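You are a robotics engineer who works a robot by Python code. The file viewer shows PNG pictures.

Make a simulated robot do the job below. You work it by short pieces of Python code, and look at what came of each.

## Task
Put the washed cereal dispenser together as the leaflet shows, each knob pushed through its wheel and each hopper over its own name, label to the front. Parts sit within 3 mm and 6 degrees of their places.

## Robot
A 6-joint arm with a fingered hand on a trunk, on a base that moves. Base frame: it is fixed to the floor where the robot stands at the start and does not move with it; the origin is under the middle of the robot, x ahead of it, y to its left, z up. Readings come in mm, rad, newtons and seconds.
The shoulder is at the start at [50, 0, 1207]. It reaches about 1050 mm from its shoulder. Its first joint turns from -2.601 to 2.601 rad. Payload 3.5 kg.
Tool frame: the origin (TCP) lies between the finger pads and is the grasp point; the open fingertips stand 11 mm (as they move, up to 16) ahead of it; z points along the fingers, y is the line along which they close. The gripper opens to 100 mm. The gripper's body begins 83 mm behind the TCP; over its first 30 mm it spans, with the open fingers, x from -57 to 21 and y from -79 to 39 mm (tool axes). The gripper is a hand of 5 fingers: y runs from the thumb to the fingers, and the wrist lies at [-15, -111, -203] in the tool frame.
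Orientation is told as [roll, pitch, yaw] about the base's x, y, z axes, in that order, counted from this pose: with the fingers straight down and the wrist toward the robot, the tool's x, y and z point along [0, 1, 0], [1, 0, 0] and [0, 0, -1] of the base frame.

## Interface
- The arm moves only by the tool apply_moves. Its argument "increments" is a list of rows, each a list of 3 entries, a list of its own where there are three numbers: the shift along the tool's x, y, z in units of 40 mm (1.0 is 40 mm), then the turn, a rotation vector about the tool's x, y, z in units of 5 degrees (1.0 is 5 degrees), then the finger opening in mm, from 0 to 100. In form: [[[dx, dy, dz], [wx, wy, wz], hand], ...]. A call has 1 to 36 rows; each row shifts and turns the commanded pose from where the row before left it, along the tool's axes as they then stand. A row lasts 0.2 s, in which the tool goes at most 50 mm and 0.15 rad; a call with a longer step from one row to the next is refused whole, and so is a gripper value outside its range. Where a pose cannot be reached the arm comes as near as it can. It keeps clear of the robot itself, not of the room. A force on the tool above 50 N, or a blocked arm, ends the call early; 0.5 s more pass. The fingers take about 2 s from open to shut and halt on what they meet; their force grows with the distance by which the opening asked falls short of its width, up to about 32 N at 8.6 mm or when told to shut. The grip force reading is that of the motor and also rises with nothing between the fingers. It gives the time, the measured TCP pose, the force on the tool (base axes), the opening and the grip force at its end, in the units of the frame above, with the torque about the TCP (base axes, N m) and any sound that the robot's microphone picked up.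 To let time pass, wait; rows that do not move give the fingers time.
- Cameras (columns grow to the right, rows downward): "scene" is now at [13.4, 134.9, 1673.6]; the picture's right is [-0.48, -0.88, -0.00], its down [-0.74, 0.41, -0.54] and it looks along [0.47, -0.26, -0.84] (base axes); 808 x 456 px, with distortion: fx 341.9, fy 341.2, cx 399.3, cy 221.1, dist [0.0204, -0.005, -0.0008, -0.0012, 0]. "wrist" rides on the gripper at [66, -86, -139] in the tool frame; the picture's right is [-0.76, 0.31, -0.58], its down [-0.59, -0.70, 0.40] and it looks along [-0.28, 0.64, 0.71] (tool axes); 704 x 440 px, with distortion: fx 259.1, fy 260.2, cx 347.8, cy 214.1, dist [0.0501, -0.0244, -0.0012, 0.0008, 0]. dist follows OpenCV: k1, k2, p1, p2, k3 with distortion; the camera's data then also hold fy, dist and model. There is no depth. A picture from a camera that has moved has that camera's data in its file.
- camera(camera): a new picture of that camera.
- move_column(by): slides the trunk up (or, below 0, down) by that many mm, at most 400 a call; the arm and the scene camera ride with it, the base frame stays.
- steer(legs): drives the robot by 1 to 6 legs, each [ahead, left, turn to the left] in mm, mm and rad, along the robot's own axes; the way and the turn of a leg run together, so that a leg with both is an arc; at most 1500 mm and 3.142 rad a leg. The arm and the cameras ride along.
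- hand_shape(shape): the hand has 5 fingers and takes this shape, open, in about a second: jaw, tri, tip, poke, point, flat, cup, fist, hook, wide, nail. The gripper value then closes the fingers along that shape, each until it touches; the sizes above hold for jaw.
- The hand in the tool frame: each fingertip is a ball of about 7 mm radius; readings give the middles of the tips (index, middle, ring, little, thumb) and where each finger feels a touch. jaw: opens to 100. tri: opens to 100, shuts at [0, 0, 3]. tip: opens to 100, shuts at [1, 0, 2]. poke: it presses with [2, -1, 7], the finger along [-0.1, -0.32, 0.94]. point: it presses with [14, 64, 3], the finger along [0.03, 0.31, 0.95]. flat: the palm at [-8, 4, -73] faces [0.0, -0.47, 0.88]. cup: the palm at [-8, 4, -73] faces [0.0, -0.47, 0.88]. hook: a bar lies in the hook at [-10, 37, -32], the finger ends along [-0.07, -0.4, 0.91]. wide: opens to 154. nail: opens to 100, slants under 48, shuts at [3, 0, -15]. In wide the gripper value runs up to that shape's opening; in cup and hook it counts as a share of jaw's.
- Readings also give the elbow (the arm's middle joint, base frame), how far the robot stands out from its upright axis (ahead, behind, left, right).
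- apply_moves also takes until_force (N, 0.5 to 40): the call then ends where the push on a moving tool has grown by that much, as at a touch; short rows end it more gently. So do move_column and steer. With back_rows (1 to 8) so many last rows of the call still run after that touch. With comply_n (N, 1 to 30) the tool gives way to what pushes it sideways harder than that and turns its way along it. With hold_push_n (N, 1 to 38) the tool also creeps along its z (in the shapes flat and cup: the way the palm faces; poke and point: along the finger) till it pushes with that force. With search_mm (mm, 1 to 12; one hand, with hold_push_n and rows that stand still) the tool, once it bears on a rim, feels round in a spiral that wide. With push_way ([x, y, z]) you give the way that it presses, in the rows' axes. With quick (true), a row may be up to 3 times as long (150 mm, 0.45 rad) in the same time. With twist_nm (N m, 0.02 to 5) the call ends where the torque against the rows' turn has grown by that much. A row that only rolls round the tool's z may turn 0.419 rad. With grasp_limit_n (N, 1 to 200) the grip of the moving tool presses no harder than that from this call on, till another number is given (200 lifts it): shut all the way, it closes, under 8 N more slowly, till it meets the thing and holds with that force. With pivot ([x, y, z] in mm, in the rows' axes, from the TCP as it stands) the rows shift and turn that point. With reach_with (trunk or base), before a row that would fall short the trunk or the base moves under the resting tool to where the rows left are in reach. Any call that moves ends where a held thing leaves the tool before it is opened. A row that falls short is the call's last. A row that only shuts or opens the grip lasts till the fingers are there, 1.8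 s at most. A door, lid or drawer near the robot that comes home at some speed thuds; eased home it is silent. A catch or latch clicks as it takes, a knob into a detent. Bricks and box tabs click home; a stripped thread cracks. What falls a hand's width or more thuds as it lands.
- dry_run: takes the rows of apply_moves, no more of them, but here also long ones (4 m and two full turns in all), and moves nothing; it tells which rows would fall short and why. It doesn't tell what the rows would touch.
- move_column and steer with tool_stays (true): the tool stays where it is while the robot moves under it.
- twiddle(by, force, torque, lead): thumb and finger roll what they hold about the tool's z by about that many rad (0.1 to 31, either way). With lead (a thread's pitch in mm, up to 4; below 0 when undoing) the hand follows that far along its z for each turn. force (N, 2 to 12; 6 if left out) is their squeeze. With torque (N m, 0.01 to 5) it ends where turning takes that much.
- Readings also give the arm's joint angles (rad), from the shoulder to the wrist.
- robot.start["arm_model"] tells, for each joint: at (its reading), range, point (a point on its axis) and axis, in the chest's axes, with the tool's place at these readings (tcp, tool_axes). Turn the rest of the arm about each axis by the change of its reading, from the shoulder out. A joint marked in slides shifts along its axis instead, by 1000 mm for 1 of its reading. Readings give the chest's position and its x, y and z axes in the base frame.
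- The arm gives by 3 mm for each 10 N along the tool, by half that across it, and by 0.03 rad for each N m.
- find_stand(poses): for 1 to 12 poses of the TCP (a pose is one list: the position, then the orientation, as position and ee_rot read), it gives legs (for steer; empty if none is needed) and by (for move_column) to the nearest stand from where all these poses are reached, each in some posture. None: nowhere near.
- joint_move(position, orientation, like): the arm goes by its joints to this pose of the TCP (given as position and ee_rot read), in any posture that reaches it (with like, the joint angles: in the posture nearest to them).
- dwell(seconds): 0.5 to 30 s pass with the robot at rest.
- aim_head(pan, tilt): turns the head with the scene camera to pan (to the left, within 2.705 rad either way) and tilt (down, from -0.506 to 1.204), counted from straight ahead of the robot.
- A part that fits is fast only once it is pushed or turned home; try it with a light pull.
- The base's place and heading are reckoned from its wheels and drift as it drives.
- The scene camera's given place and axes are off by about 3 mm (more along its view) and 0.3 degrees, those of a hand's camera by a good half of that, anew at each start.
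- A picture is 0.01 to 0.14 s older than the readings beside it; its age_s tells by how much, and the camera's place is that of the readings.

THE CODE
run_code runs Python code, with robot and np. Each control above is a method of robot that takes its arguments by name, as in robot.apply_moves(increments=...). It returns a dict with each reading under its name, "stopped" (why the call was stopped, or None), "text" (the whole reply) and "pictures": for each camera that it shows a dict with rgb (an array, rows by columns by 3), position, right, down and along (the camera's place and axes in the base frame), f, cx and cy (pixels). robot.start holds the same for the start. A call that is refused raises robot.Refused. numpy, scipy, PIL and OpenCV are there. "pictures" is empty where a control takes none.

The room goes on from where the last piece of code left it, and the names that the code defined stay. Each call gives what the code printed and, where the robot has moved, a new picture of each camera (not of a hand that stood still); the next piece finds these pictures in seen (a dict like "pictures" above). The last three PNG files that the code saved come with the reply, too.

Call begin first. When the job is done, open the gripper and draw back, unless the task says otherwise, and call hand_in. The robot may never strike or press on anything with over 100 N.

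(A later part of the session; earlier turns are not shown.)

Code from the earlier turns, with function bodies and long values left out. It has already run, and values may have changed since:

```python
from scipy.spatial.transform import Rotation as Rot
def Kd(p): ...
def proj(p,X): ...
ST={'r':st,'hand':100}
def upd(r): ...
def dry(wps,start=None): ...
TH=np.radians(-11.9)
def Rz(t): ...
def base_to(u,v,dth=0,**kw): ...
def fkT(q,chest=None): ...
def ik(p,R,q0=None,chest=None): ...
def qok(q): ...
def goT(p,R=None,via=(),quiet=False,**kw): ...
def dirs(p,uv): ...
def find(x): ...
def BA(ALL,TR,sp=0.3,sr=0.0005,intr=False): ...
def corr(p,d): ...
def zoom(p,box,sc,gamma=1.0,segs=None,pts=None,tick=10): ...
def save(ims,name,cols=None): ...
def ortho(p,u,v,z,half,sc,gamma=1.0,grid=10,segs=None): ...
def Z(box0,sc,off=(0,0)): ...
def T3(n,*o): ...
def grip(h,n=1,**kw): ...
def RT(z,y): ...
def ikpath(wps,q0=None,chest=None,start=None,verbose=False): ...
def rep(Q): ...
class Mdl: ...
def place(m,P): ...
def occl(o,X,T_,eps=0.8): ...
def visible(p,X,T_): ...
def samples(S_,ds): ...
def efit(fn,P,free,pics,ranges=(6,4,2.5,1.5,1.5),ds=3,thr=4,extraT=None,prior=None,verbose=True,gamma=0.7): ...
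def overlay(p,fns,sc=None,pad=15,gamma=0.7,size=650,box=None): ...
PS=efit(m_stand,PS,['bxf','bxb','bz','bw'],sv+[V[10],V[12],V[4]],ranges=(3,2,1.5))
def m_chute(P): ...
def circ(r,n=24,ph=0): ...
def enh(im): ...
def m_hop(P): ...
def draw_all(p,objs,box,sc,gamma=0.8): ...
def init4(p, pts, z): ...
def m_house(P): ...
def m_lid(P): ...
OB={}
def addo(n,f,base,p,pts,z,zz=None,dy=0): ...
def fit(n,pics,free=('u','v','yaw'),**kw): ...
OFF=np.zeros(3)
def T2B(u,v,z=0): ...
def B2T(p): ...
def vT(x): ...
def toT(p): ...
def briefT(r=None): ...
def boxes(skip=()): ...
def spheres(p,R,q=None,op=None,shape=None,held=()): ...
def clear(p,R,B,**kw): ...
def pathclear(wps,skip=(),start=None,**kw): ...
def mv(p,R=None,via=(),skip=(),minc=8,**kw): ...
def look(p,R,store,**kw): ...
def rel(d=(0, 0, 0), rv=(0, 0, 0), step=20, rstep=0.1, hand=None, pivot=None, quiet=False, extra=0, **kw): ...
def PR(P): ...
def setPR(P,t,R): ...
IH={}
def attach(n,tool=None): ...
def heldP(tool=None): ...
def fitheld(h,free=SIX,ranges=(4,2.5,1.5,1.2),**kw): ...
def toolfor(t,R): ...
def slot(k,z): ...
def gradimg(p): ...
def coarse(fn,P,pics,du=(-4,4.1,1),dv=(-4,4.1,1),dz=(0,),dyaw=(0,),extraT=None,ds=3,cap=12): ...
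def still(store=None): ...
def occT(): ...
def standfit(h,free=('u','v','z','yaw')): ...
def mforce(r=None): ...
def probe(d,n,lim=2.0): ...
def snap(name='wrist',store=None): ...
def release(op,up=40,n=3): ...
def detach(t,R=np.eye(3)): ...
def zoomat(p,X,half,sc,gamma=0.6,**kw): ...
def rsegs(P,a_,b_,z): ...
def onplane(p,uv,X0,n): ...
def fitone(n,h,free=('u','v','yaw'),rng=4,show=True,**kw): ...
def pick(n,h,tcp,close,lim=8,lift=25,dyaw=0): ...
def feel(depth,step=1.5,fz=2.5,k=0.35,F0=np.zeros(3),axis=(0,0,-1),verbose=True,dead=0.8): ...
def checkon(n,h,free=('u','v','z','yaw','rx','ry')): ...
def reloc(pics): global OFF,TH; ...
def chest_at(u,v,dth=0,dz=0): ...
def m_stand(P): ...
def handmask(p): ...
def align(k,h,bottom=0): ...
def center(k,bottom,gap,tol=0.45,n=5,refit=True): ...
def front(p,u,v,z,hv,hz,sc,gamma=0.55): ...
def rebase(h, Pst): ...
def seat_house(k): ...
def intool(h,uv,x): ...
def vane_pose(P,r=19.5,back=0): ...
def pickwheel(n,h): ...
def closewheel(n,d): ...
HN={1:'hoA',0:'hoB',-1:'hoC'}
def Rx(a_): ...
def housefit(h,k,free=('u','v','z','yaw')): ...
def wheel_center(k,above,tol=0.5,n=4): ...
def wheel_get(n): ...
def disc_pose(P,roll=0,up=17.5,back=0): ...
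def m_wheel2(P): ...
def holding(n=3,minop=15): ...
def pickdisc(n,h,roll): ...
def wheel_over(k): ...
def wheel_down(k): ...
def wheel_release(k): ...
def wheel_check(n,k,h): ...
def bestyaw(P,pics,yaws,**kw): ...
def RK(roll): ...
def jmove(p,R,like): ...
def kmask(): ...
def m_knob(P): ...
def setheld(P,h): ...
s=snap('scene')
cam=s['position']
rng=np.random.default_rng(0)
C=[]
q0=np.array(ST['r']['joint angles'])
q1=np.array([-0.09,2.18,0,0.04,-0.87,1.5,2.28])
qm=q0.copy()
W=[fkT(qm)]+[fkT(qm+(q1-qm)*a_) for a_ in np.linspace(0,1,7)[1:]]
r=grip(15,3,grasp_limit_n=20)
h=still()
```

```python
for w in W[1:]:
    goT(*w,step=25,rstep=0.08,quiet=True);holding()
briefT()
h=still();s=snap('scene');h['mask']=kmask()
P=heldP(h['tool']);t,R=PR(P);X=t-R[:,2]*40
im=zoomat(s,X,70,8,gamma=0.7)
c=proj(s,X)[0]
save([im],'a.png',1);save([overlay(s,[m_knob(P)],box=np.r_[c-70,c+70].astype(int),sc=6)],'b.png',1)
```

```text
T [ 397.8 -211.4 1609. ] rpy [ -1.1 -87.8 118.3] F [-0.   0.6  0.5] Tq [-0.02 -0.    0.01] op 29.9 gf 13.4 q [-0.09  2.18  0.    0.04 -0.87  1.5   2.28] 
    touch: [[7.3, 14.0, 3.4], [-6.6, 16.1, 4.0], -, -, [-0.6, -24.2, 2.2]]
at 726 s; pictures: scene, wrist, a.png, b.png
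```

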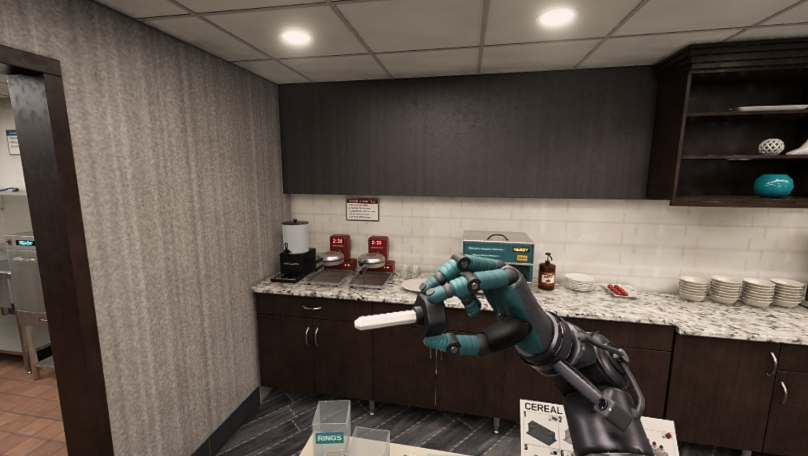

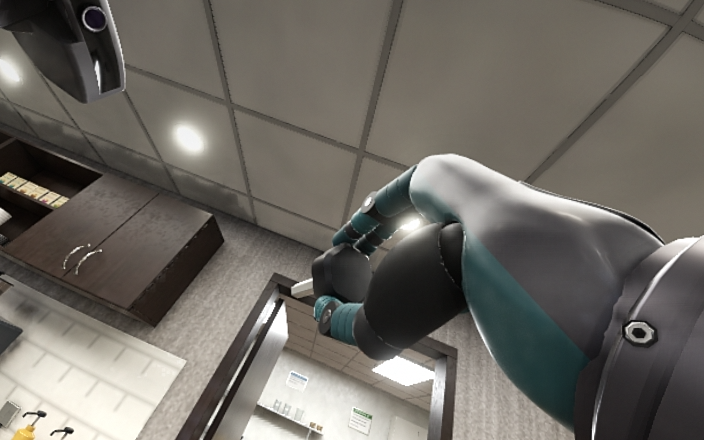

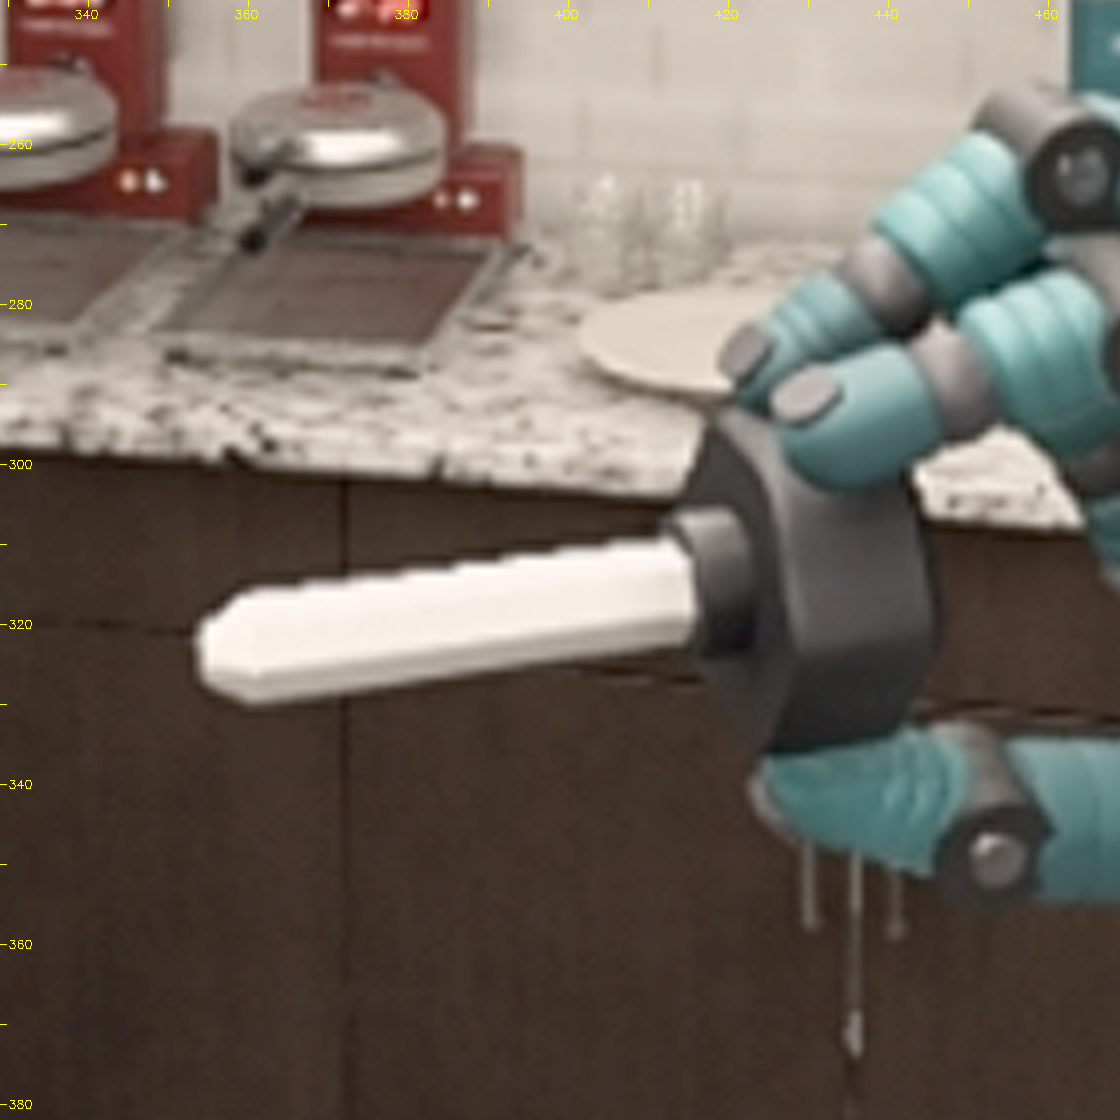

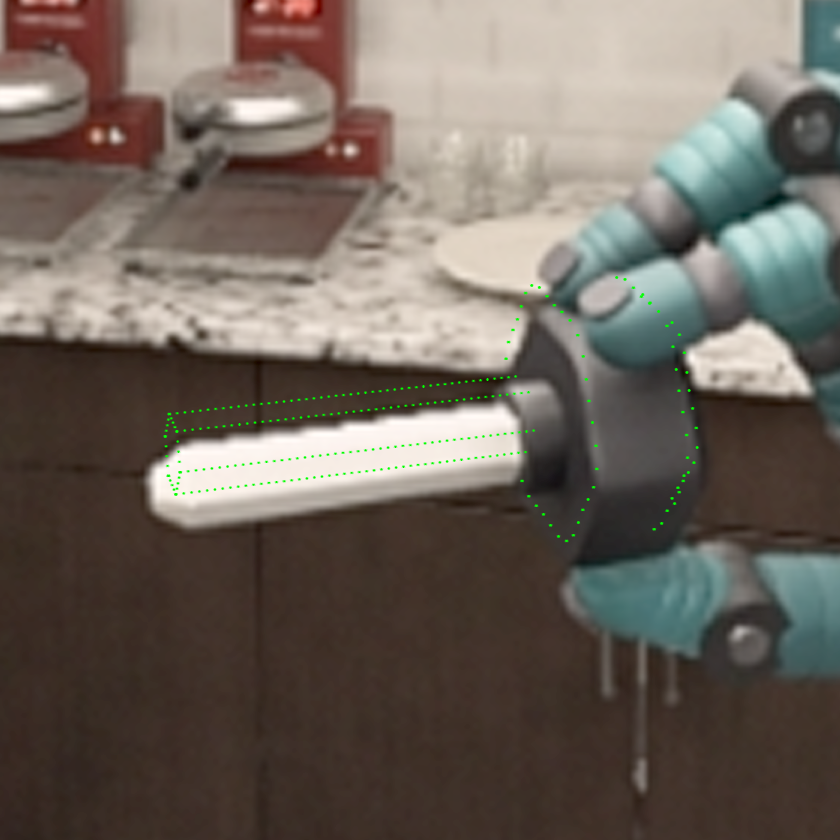

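```python
def m_knob(P):
    m=Mdl();th=np.arange(36)*2*np.pi/36;rr=P['r0']+P['r1']*np.cos(6*th)
    lp=lambda dr,z:[((r_-dr)*np.cos(t),(r_-dr)*np.sin(t),z) for r_,t in zip(rr,th)]
    A_=lp(P['cw'],0);B_=lp(0,-P['ch']);C_=lp(0,-P['H']);m.loop(A_);m.loop(B_);m.loop(C_);m.walls(A_,B_,False);m.walls(B_,C_,False)
    for L_,z in ((A_,0),(C_,-P['H'])): m.T+=[((0,0,z),L_[i],L_[(i+1)%36]) for i in range(36)]
    z0=-P['H']-P['col'];z1=-P['SL']
    D_=[(x,y,-P['H']) for x,y in circ(P['cr'],12)];E_=[(x,y,z0) for x,y in circ(P['cr'],12)];m.walls(D_,E_,False);m.cap(E_);m.loop(E_)
    F_=[(x,y,z0) for x,y in circ(P['sr'],6,np.radians(P['sph']))];G_=[(x,y,z1) for x,y in circ(P['sr'],6,np.radians(P['sph']))];m.walls(F_,G_,True);m.loop(G_)
    H_=[(x,y,z1-P['tl']) for x,y in circ(P['tr'],6,np.radians(P['sph']))];m.walls(G_,H_,True);m.loop(H_);m.cap(H_)
    return place(m,P)
IH['f']=m_knob;IH['P'].update(tl=5,tr=3,SL=80,col=5.5,cr=8.5)
P=heldP(h['tool'])
s['mask']=np.ones(s['rgb'].shape[:2],np.uint8);s['mask'][:303,425:]=0;s['mask'][335:,422:]=0
Ps=coarse(m_knob,P,[s],(-1,1.1,1),(-3,3.1,0.7),np.arange(-7,0,0.7))
Ps=efit(m_knob,Ps,['u','v','z','rx','ry','yaw','SL','tl','tr','col','cr','sr'],[s],ranges=(2,1.5,1.2,1.2),ds=1.5,prior={'u':0.5,'v':3,'z':3})
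tp,tR=h['tool']
def intool(P,h): 
    tp,tR=h['tool'];t,R=PR(P);a_=tR.T@(t-tp);b_=tR.T@(t-R[:,2]*(P['SL']+P['tl'])-tp);print('head',a_.round(1),'tip',b_.round(1),'tilt x,y',np.degrees((b_-a_)[:2]/(b_-a_)[2]).round(1))
intool(Ps,h)
save([overlay(s,[m_knob(Ps)],box=np.array([345,285,455,345]),sc=10)],'b.png',1)
```

```text
{'u': 397.0, 'v': -216.8, 'z': 1604.3, 'rx': 88.0, 'ry': -62.9, 'yaw': 28.7, 'SL': 79.9, 'tl': 3.6, 'tr': 2.0, 'col': 7.6, 'cr': 7.2, 'sr': 6.1} n 223 med 0.17 in 0.91
head [ 4.9 -6.4 -4.5] tip [ 4.2 -4.4 79. ] tilt x,y [-0.5  1.4]
at 726 s; pictures: b.png
```

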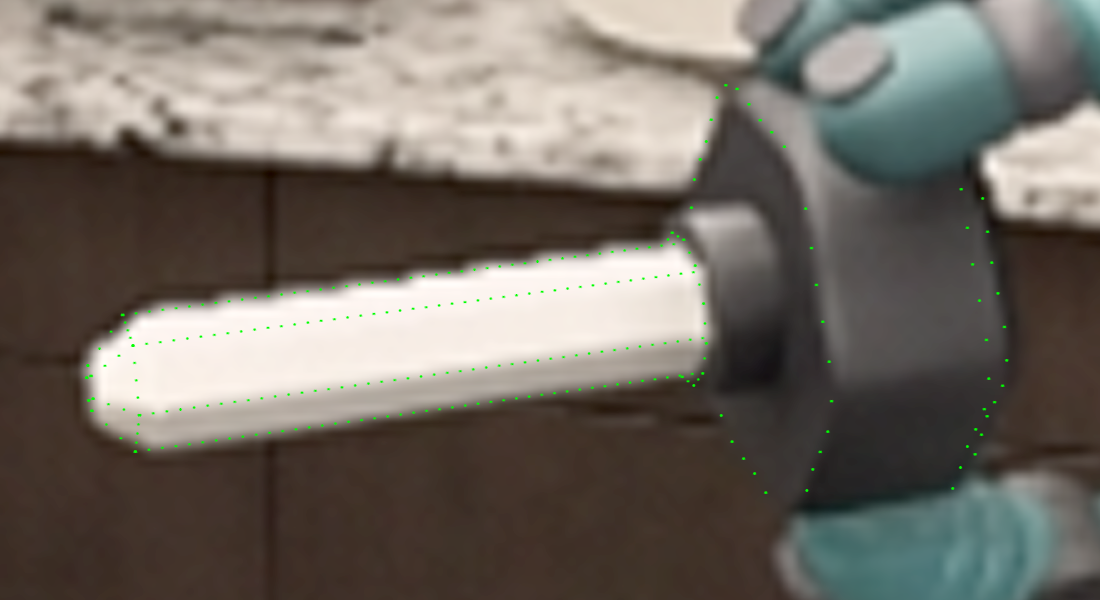

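```python
IH['P'].update(tl=4,tr=2.6,SL=81,col=6.5,cr=8,sr=6.0)
P=heldP(h['tool'])
def kfit(h,P=None,pz=0.7,show=False,ranges=(3,2,1.5,1.2,1.2)):
    h['mask']=kmask();P=P or heldP(h['tool']);tp,tR=h['tool'];t0,R0=PR(P);t0=tR.T@(t0-tp);R0=tR.T@R0
    def pose_(Q):
        return setPR(P,tp+tR@(t0+np.array([Q['x'],Q['y'],Q['zz']])),tR@Rot.from_rotvec(np.radians([Q['a'],Q['b'],Q['c']])).as_matrix()@R0)
    Q=efit(lambda Q:m_knob(pose_(Q)),dict(x=0,y=0,zz=0,a=0,b=0,c=0),['x','y','zz','a','b','c'],[h],ranges=ranges,ds=1.5,prior={'zz':pz})
    P=pose_(Q);intool(P,h);return P
P=kfit(h);setheld(P,h)
save([overlay(h,[m_knob(P)],box=np.array([275,230,385,315]),sc=9)],'b.png',1)
```

```text
{'x': 0.3, 'y': -1.2, 'zz': -2.4, 'a': 0.5, 'b': -0.6, 'c': -2.3} n 189 med 0.24 in 0.75
head [-2.1 -6.8 -9. ] tip [-0.3 -2.8 75.9] tilt x,y [1.2 2.7]
at 726 s; pictures: b.png
```

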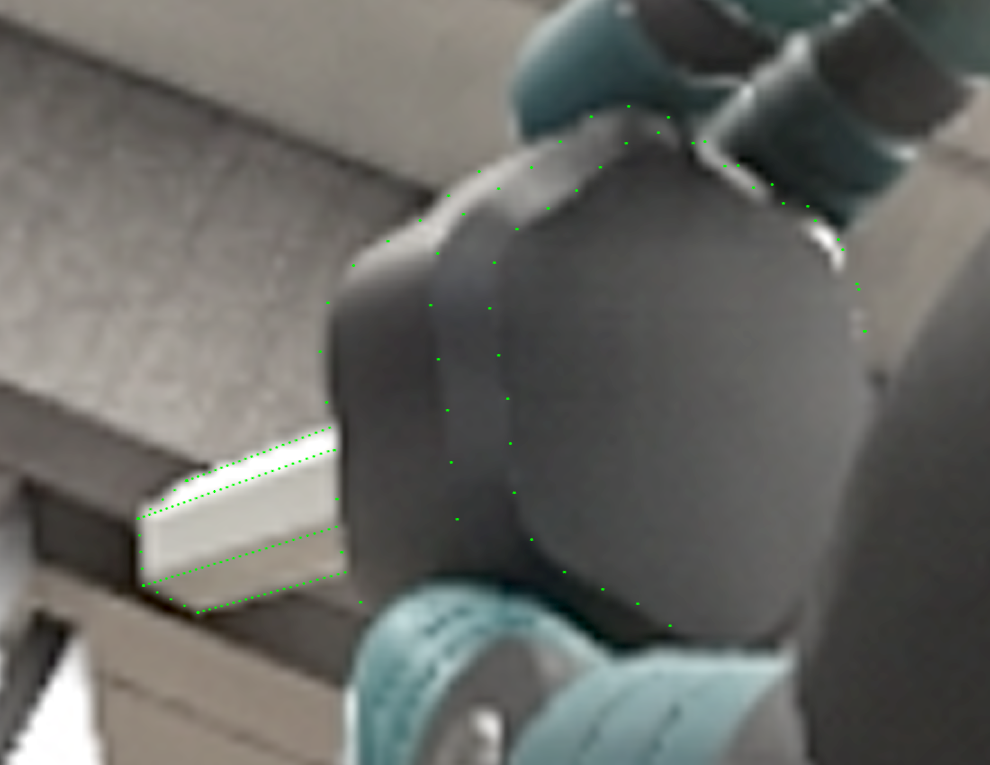

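```python
P=kfit(h,pz=0.05);setheld(P,h)
upd(robot.aim_head(pan=0.05,tilt=0.9))
base_to(-70,-330);upd(robot.apply_moves(increments=[[[0,0,0],[0,0,0],15.]]));holding()
def Rknob(al):
    a_=np.radians(al);x=np.array([0,np.cos(a_),np.sin(a_)]);z=np.array([-1.,0,0]);return np.array([x,np.cross(z,x),z]).T
WN={1:'w1',0:'w2',-1:'w3'}
def ktarget(k,gap,roll0=15):
    # tool pose with the knob's point `gap` mm in front of the housing's face
    best=None
    for j in range(6):
        al=OB[WN[k]][1]['ph']+30+60*j;t=np.array([660.2-gap-85,slot(k,0)[1],937.5]);tp,tR=toolfor(t,Rknob(al));ro=np.degrees(np.arctan2(tR[2,1],tR[1,1]))
        if best is None or abs(ro-roll0)<abs(best[0]-roll0): best=(ro,al,tp,tR)
    return best
qi=np.array([0,1.2,0,0.05,-0.9,1.05,-0.6])
for k in (1,0,-1):
    for gap in (40,0,-60.5):
        ro,al,tp,tR=ktarget(k,gap);q=ik(tp,tR,qi);print(k,gap,round(ro,1),tp.round(1),q.round(2),qok(q),clear(tp,tR,boxes(),op=32))
```

```text
{'x': -0.0, 'y': 0.0, 'zz': -0.0, 'a': -0.0, 'b': 0.0, 'c': 0.1} n 191 med 0.26 in 0.76
head [-2.1 -6.8 -9. ] tip [-0.3 -2.8 75.9] tilt x,y [1.2 2.7]
base [ -71.86 -332.1     0.  ] -0.1759061689610545 None
1 40 34.6 [ 544.5 -162.2  939.5] [-0.22  0.85  0.    0.   -0.3   1.09 -0.82] False (82.1, 'standtop', [0.0, -24.0, 3.0])
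1 0 34.6 [ 584.5 -162.2  939.5] [-0.2   0.9   0.    0.03 -0.33  1.05 -0.79] True (45.5, 'standtop', [0.0, -24.0, 3.0])
1 -60.5 34.6 [ 645.  -162.2  939.5] [-0.18  0.97  0.    0.08 -0.37  0.99 -0.74] True (3.4, 'hoA', [8.0, 24.0, 3.0])
0 40 26.0 [ 544.5 -286.9  938.6] [ 0.14  0.87  0.   -0.01 -0.73  1.16 -0.64] False (82.8, 'standtop', [-0.0, -23.0, 3.0])
0 0 26.0 [ 584.5 -286.9  938.6] [ 0.13  0.92  0.    0.02 -0.73  1.12 -0.61] True (46.6, 'standtop', [-0.0, -23.0, 3.0])
0 -60.5 26.0 [ 645.  -286.9  938.6] [ 0.11  0.99  0.    0.07 -0.74  1.06 -0.57] True (3.4, 'hoB', [8.0, 24.0, 3.0])
-1 40 -4.9 [ 544.5 -412.3  935. ] [ 0.47  1.    0.   -0.01 -1.31  1.14 -0.7 ] False (79.5, 'standtop', [8.0, 23.0, 3.0])
-1 0 -4.9 [ 584.5 -412.3  935. ] [ 0.43  1.04  0.    0.02 -1.3   1.09 -0.67] True (42.9, 'standtop', [8.0, 23.0, 3.0])
-1 -60.5 -4.9 [ 645.  -412.3  935. ] [ 0.38  1.09  0.    0.07 -1.3   1.03 -0.63] True (3.4, 'hoC', [8.0, 23.0, 3.0])
at 730 s; pictures: scene, wrist
```

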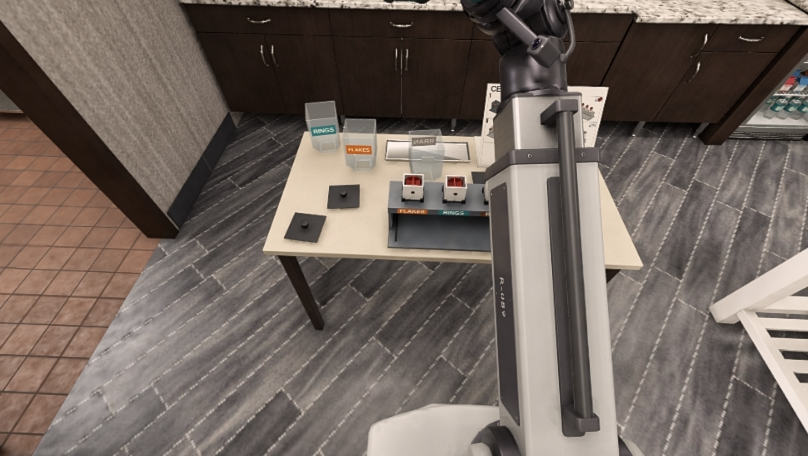

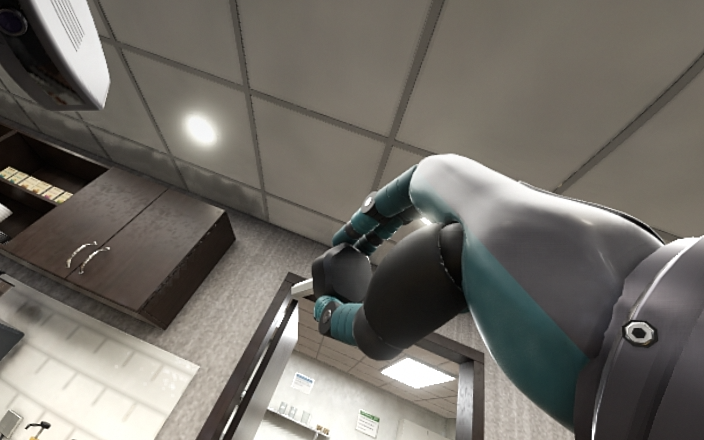

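```python
upd(robot.aim_head(pan=2.7,tilt=0.7));s1=snap('scene');upd(robot.aim_head(pan=0.05,tilt=0.9));print(ST['r']['text'])
save([s1['rgb']],'a.png',1)
```

```text
time: 735.1
position: [269.4, -175.1, 1608.8]
ee_rot: [-0.003, -1.532, 1.841]
wrist_force: [0.5, -0.1, -0.3]
wrist_torque: [0.05, -0.01, 0.0]
opening: 32.6
gripper_force: 14.7
shape: tri
fingertips: [[10.1, 19.5, 2.6], [-8.3, 20.1, 4.3], [-22.9, -18.5, -55.8], [-31.4, -17.6, -62.5], [-0.2, -28.6, 1.3]]
touch: [[7.2, 14.8, 4.2], [-7.4, 15.7, 4.2], -, -, [-1.2, -23.1, 1.8]]
joint angles: [-0.091, 2.176, 0.0, 0.044, -0.866, 1.501, 2.276]
elbow: [259.9, -360.2, 1451.1]
trunk travel left (down, up): [-702.0, 8.0]
robot x, y, heading: [-138.8, -307.4, -0.214]
stands out: [536.0, 333.0, 310.0, 310.0]
chest position: [-137.2, -306.8, 1207.5]
chest axes: [[0.9772, -0.2123, 0.001], [0.2123, 0.9772, -0.0008], [-0.0008, 0.001, 1.0]]
head pan, tilt: [0.051, 0.902]
at 735 s; pictures: scene, wrist, a.png
```

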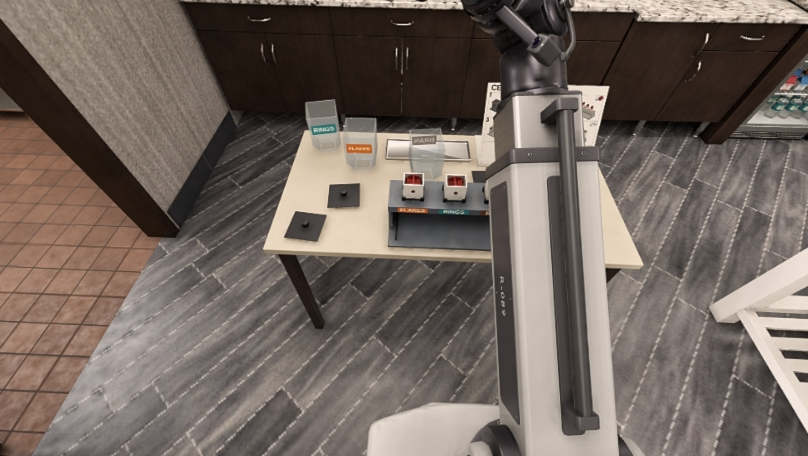

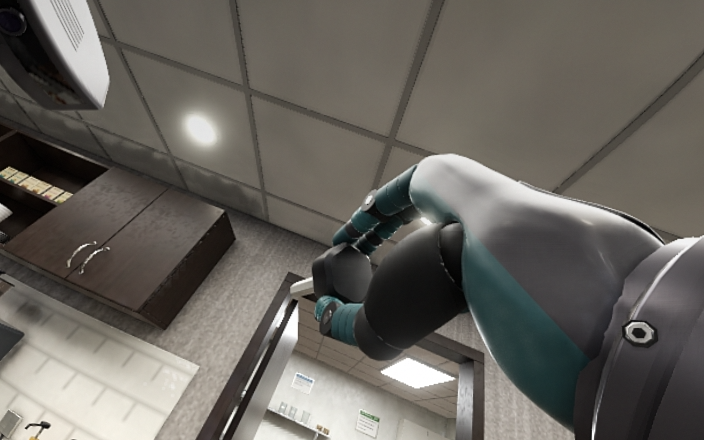

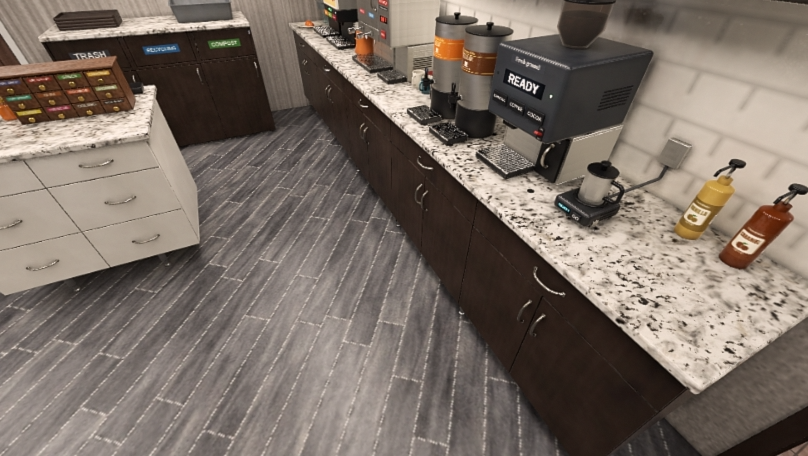

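```python
base_to(-120,-330)
def jway(q1,n=8,q0=None):
    q0=np.array(ST['r']['joint angles']) if q0 is None else q0
    return [fkT(q0+(q1-q0)*a_) for a_ in np.linspace(0,1,n+1)[1:]]
k=1;ro,al,tp,tR=ktarget(k,45);q1=ik(tp+np.array([0,0,60]),tR,qi);print(q1.round(2),qok(q1))
W=jway(q1,10)+[(tp,tR)]
for w in W: print(w[0].round(0),w[1][:,2].round(2))
print(pathclear(W,held=ST['held']))
print(dry([(T2B(*w[0]),Rz(TH)@w[1]) for w in W]))
```

```text
base [-118.68 -330.77    0.  ] -0.004018830421807359 None
[-0.19  1.01  0.    0.   -0.36  0.95 -0.74] False
[ 306. -106. 1577.] [-0.29  0.95  0.08]
[ 358.  -99. 1537.] [-0.09  0.98  0.18]
[ 408.  -96. 1490.] [0.13 0.96 0.25]
[ 454.  -95. 1436.] [0.36 0.89 0.28]
[ 494.  -99. 1374.] [0.57 0.78 0.27]
[ 525. -105. 1305.] [0.74 0.63 0.22]
[ 547. -116. 1231.] [0.88 0.46 0.16]
[ 556. -129. 1154.] [0.96 0.28 0.08]
[ 554. -145. 1076.] [0.99 0.1  0.03]
[ 540. -162. 1000.] [ 1.   -0.05 -0.01]
[ 540. -162.  940.] [ 1.   -0.05 -0.01]
(39.5, 'standtop', [0.0, -1.0, 68.0], [540.0, -162.0, 940.0])
every row is in reach
at 736 s; pictures: scene, wrist
```

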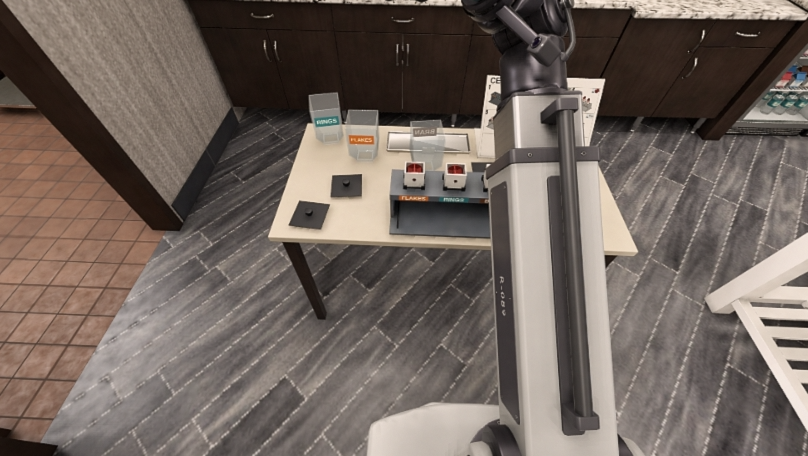

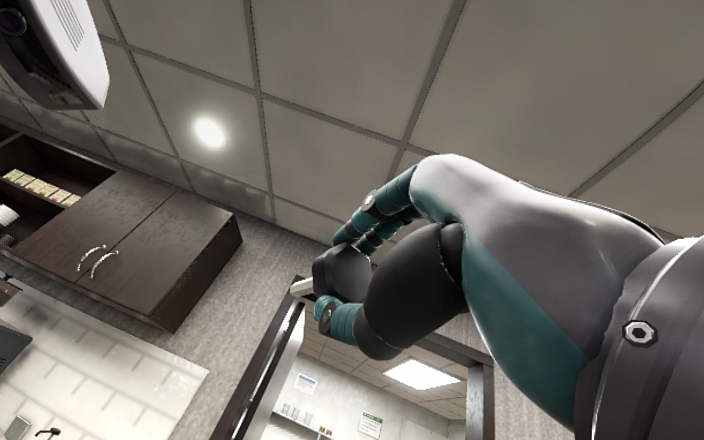

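```python
q1=ik(tp+np.array([0,0,25]),tR,qi);W=jway(q1,10)+[(tp,tR)];print(pathclear(W,held=ST['held']))
for i in range(0,len(W),3):
    ww=W[i:i+3];goT(*ww[-1],via=ww[:-1],step=25,rstep=0.08,quiet=True);holding()
briefT()
h=still();h['mask']=kmask()
save([overlay(h,[m_stand(PS)]+[m_house(OB[HN[j]][1]) for j in (1,0,-1)]+[m_knob(heldP(h['tool']))],box=np.array([0,0,704,440]),sc=2.2)],'a.png',1)
```

```text
(39.5, 'standtop', [0.0, -1.0, 68.0], [540.0, -162.0, 940.0])
T [ 540.4 -159.3  939.1] rpy [-89.1 -34.5  86.7] F [-0.9 -0.3 -0.2] Tq [0.01 0.02 0.  ] op 31.2 gf 18.9 q [-0.2   0.91  0.    0.04 -0.34  1.04 -0.78] 
    touch: [[8.4, 14.1, 4.1], [-7.9, 15.9, 2.9], -, -, [-1.0, -22.7, 2.3]]
at 748 s; pictures: scene, wrist, a.png
```

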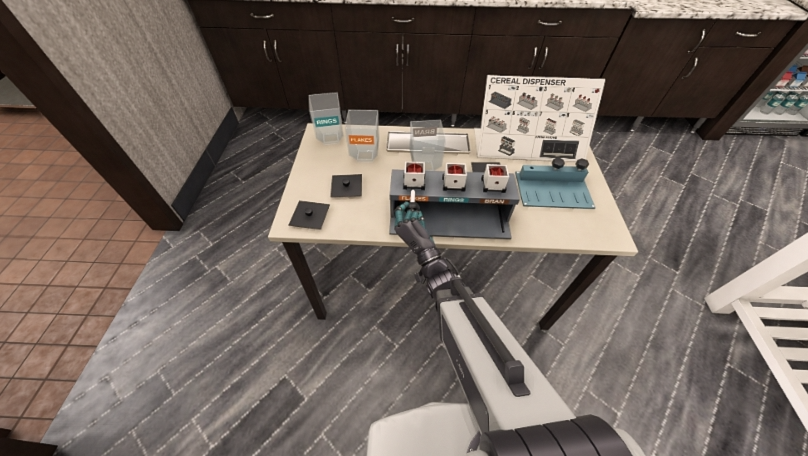

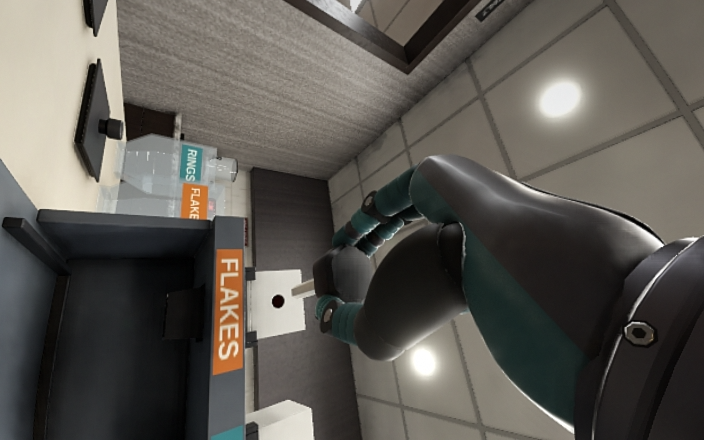

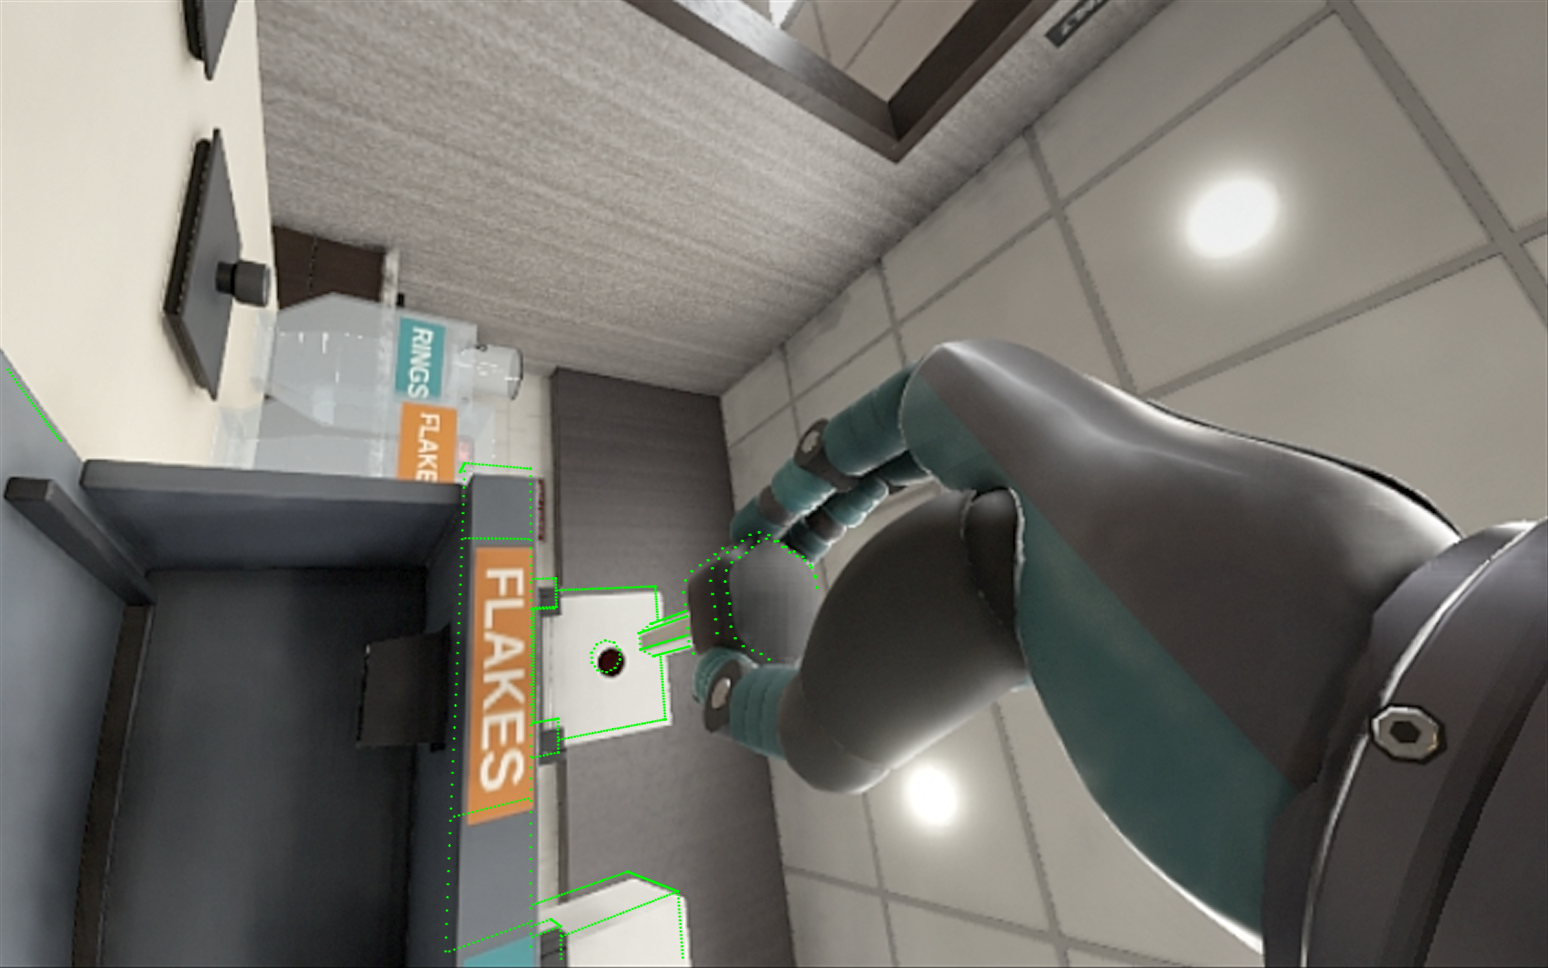

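```python
def m_all(P):
    L=[m_stand(P)];t,R=PR(P)
    for j in (1,0,-1):
        Q=OB[HN[j]][1];L.append(m_house(setPR(Q,t+R@(PR(Q)[0]-PR(PS)[0]),R)))
    return np.vstack([l[0] for l in L]),np.vstack([l[1] for l in L])
def hk(h): return m_knob(heldP(h['tool']))[1] if IH and IH['n'][0]=='k' else None
def allfit(pics,free=('u','v','z','yaw'),rng=8,prior=None):
    ex=[hk(p) for p in pics];ex=np.vstack(ex) if ex[0] is not None else None
    P=coarse(m_all,PS,pics,(-rng,rng+.1,1.2),(-rng,rng+.1,1.0),extraT=ex)
    return efit(m_all,P,list(free),pics,ranges=(2.5,1.5,1.2),extraT=ex,prior=prior)
def shiftT(P,pics):
    global TH,OFF
    dy=np.radians(P['yaw']-PS['yaw']);cB=T2B(P['u'],P['v'],0);TH=TH+dy;OFF=cB-Rz(TH)@np.array([PS['u'],PS['v'],0])
    for p in pics:
        c=np.array([P['u'],P['v'],0]);c0=np.array([PS['u'],PS['v'],0]);Rr=Rz(-dy)
        p['position']=Rr@(p['position']-c)+c0
        for k_ in ('right','down','along'): p[k_]=Rr@p[k_]
        p['tool']=(Rr@(p['tool'][0]-c)+c0,Rr@p['tool'][1])
hA=h
mv(tp+np.array([10,-110,15]),tR,step=25,quiet=True);holding();hB=still();hB['mask']=kmask()
for pics in ([hA],[hB],[hA,hB]): Pa=allfit(pics)
save([overlay(p_,[m_all(Pa)],box=np.array([100,50,400,440]),sc=2.6) for p_ in (hA,hB)],'a.png',2)
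```

```text
{'u': 686.4, 'v': -296.9, 'z': 901.7, 'yaw': 0.0} n 215 med 0.31 in 0.75
{'u': 685.8, 'v': -296.0, 'z': 900.0, 'yaw': 0.2} n 356 med 0.25 in 0.78
{'u': 685.7, 'v': -296.1, 'z': 900.1, 'yaw': 0.3} n 543 med 0.37 in 0.67
at 750 s; pictures: scene, wrist, a.png
```

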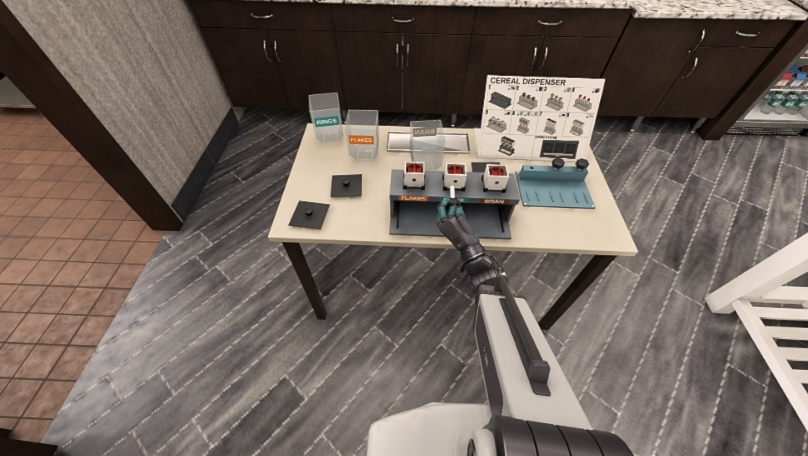

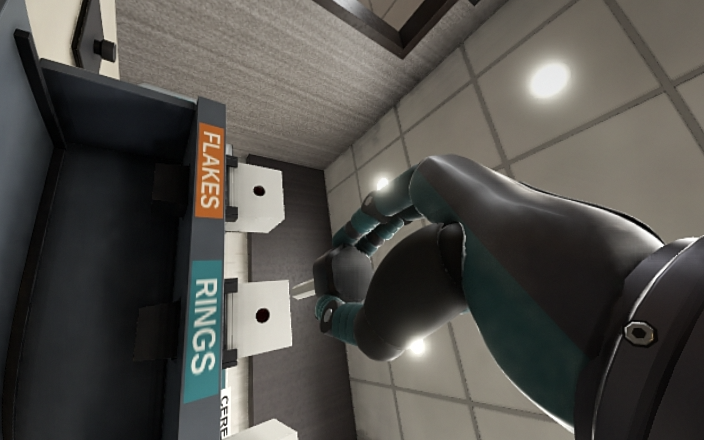

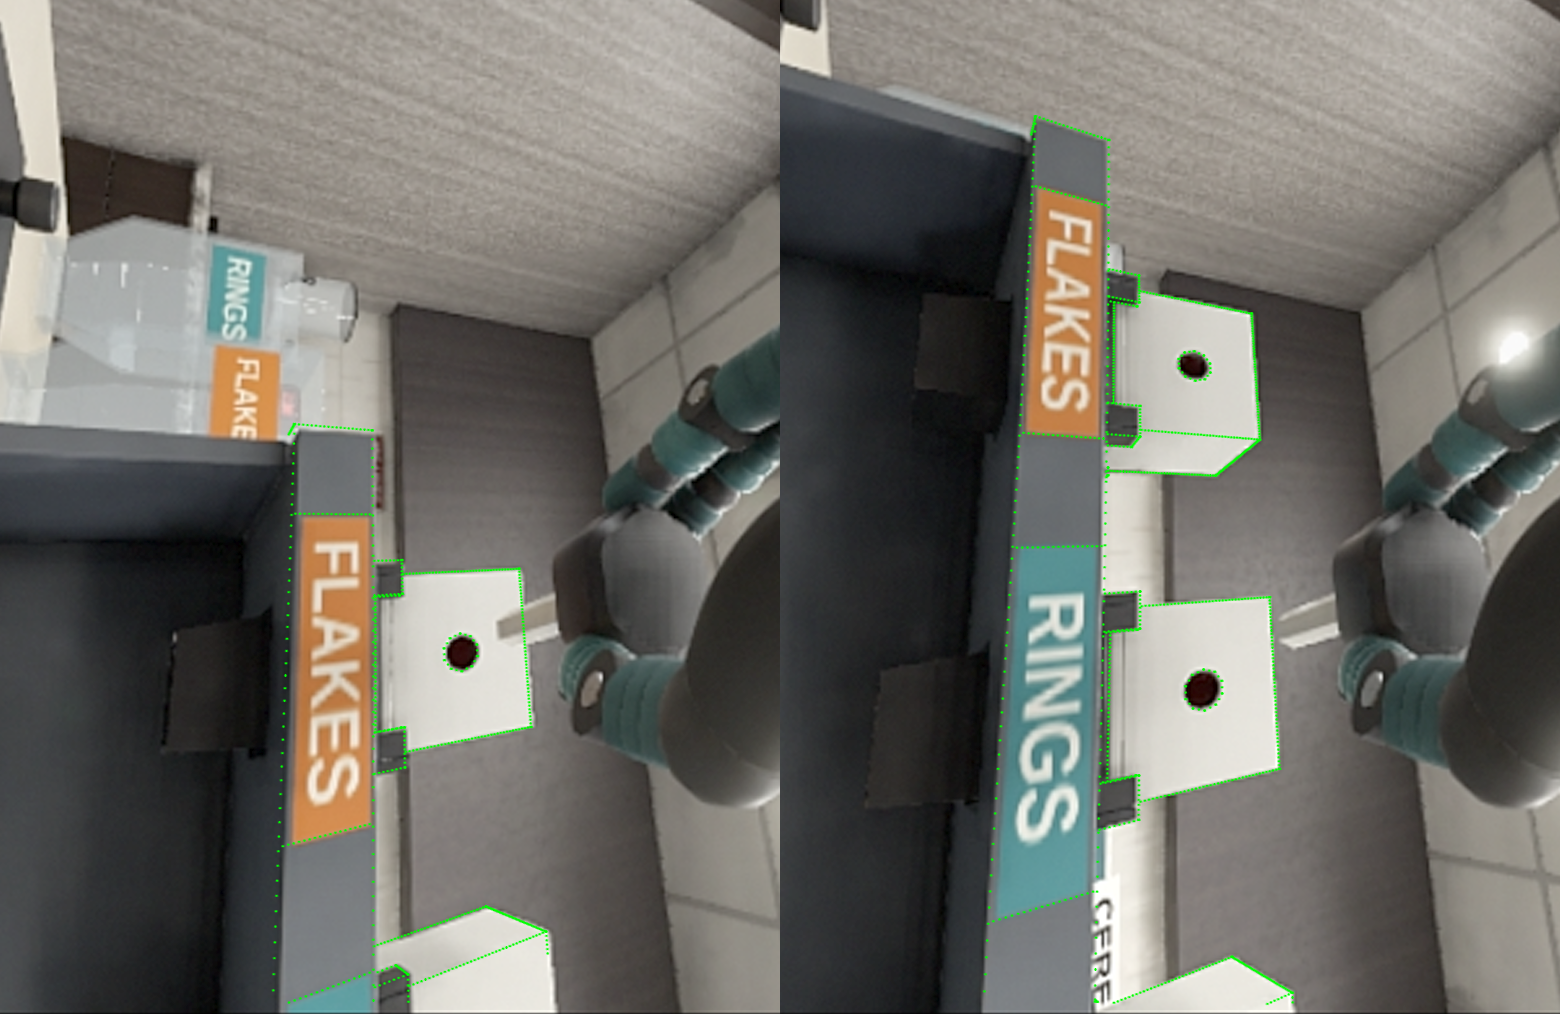

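```python
shiftT(Pa,[hA,hB])
IH['t']=IH['t']+np.array([-0.7,0.9,2.0])
P=kfit(hB,pz=0.1);setheld(P,hB);imk=overlay(hB,[m_knob(P)],box=np.array([275,230,385,315]),sc=7)
def kalign(k,h,refit=False):
    h['mask']=kmask()
    if refit: setheld(kfit(h,pz=0.1,ranges=(1.5,1.2,1.2)),h)
    Pk=heldP(h['tool']);Pa=allfit([h],rng=4);t,R=PR(Pa);Q=OB[HN[k]][1];Q=setPR(Q,t+R@(PR(Q)[0]-PR(PS)[0]),R)
    Q=efit(m_house,Q,['v','z'],[h],ranges=(1.5,1.2),ds=1.5,extraT=np.vstack([m_stand(Pa)[1],hk(h)]))
    hole=PR(Q)[0]+R@np.array([-26,0,-26.4]);tk,Rk=PR(Pk);tip=tk-Rk[:,2]*85;ax=-Rk[:,2]
    d=R.T@(hole-tip);axl=R.T@ax;at=(tip+ax*d[0]);e=R.T@(hole-at);al=np.degrees(np.arctan2(Rk[2,0],Rk[1,0]))%60
    print('gap %.1f  tip dv,dz'%d[0],d[1:].round(1),' axis at face dv,dz',e[1:].round(1),' axis slope v,z deg',np.degrees(axl[1:]).round(1),'hex',round(al,1),'want',round((OB[WN[k]][1]['ph']+30)%60,1))
    c=proj(h,hole)[0];box=np.r_[c-np.array([45,50]),c+np.array([85,50])].astype(int)
    return dict(d=d,e=e,ax=axl,tip=tip,hole=hole,im=overlay(h,[m_house(Q),m_knob(Pk)],box=box,sc=6),raw=zoom(h,tuple(box),6,0.7,tick=0))
ro,al,tp,tR=ktarget(1,8)
mv(tp,tR,via=[(tp+np.array([-25,0,0]),tR)],step=20,minc=5);holding();h=still();A=kalign(1,h)
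save([imk,A['im']],'a.png',2)
```

```text
{'x': -0.1, 'y': -0.3, 'zz': -2.0, 'a': 1.0, 'b': 0.0, 'c': -0.4} n 188 med 0.17 in 0.93
head [-2.9 -6.2 -9. ] tip [-1.1 -3.7 75.9] tilt x,y [1.2 1.7]
T [ 576.3 -160.8  939.2] rpy [-89.9 -34.9  87.7] F [-0.4  0.2  0.7] Tq [-0.01 -0.01  0.02] op 31.2 gf 19.3 q [-0.17  0.95  0.    0.07 -0.39  1.03 -0.73] 
    touch: [[7.9, 14.4, 4.0], [-7.6, 16.0, 2.0], -, -, [-0.6, -23.6, 1.8]]
{'u': 685.8, 'v': -293.7, 'z': 900.6, 'yaw': -0.6} n 147 med 0.39 in 0.71
{'v': -168.3, 'z': 966.2} n 71 med 0.16 in 0.89
gap 9.6  tip dv,dz [-0.2  1.9]  axis at face dv,dz [-0.3  1.9]  axis slope v,z deg [ 0.4 -0.1] hex 59.3 want 59.4
at 753 s; pictures: scene, wrist, a.png
```

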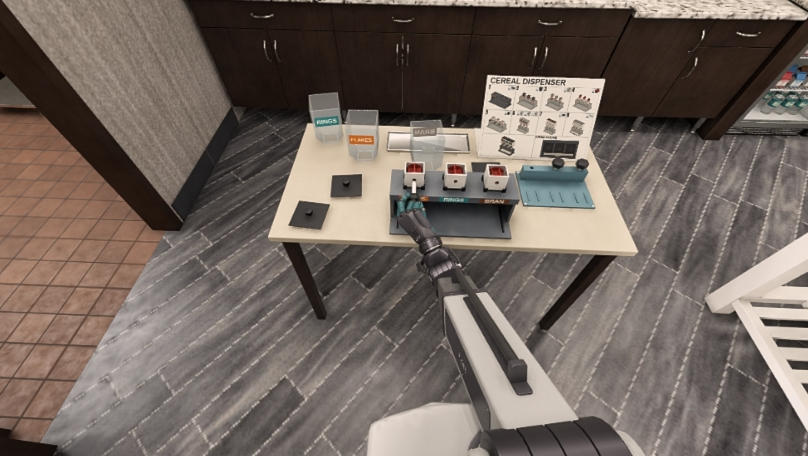

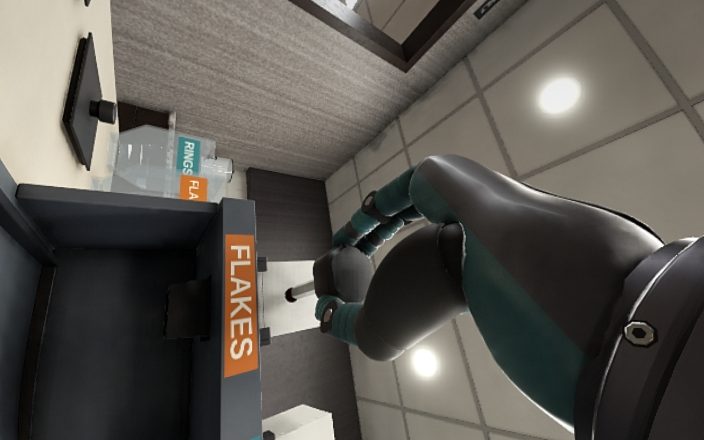

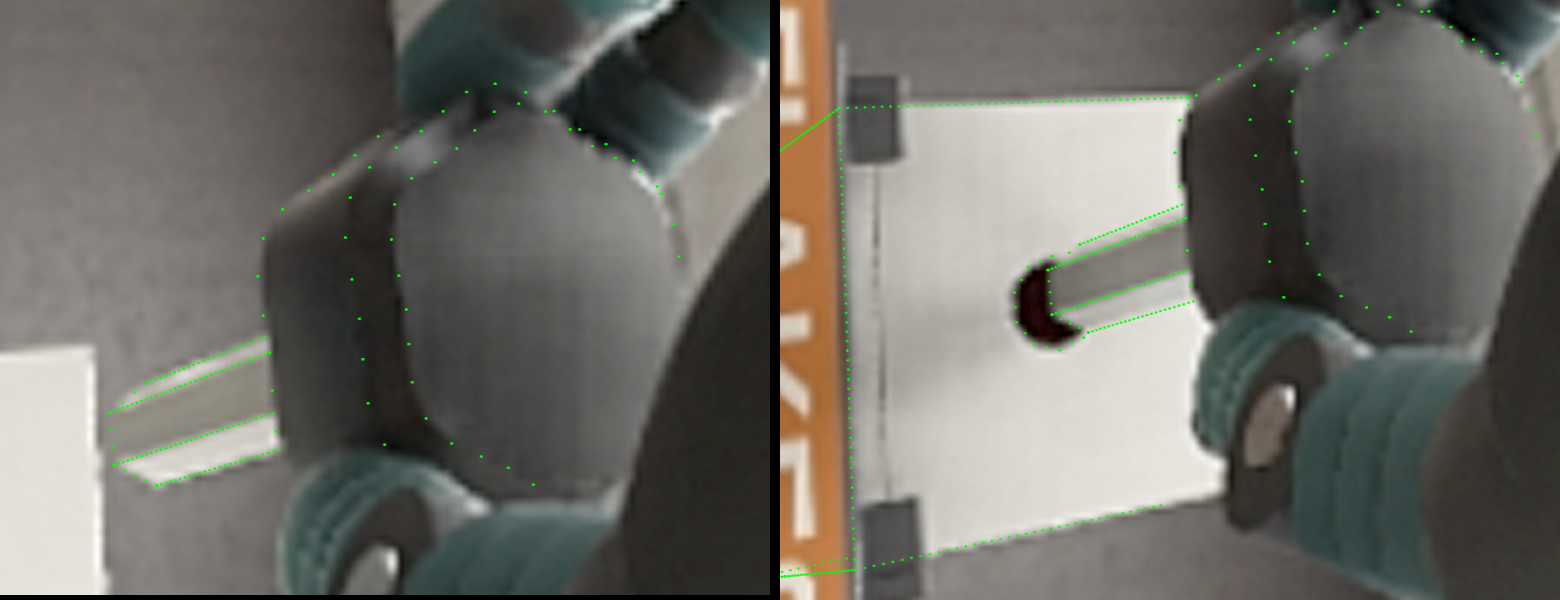

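```python
rel((5,-0.3,1.4),quiet=True);h=still();F0=mforce();print('F0',F0.round(2));A=kalign(1,h)
save([A['im'],A['raw']],'a.png',2)
```

```text
F0 [-0.3  -0.03 -0.08]
{'u': 686.8, 'v': -292.7, 'z': 899.8, 'yaw': -0.4} n 148 med 0.4 in 0.7
{'v': -167.1, 'z': 964.9} n 70 med 0.16 in 1.0
gap 4.9  tip dv,dz [0.7 0.4]  axis at face dv,dz [0.7 0.4]  axis slope v,z deg [ 0.1 -0.1] hex 59.2 want 59.4
at 754 s; pictures: scene, wrist, a.png
```

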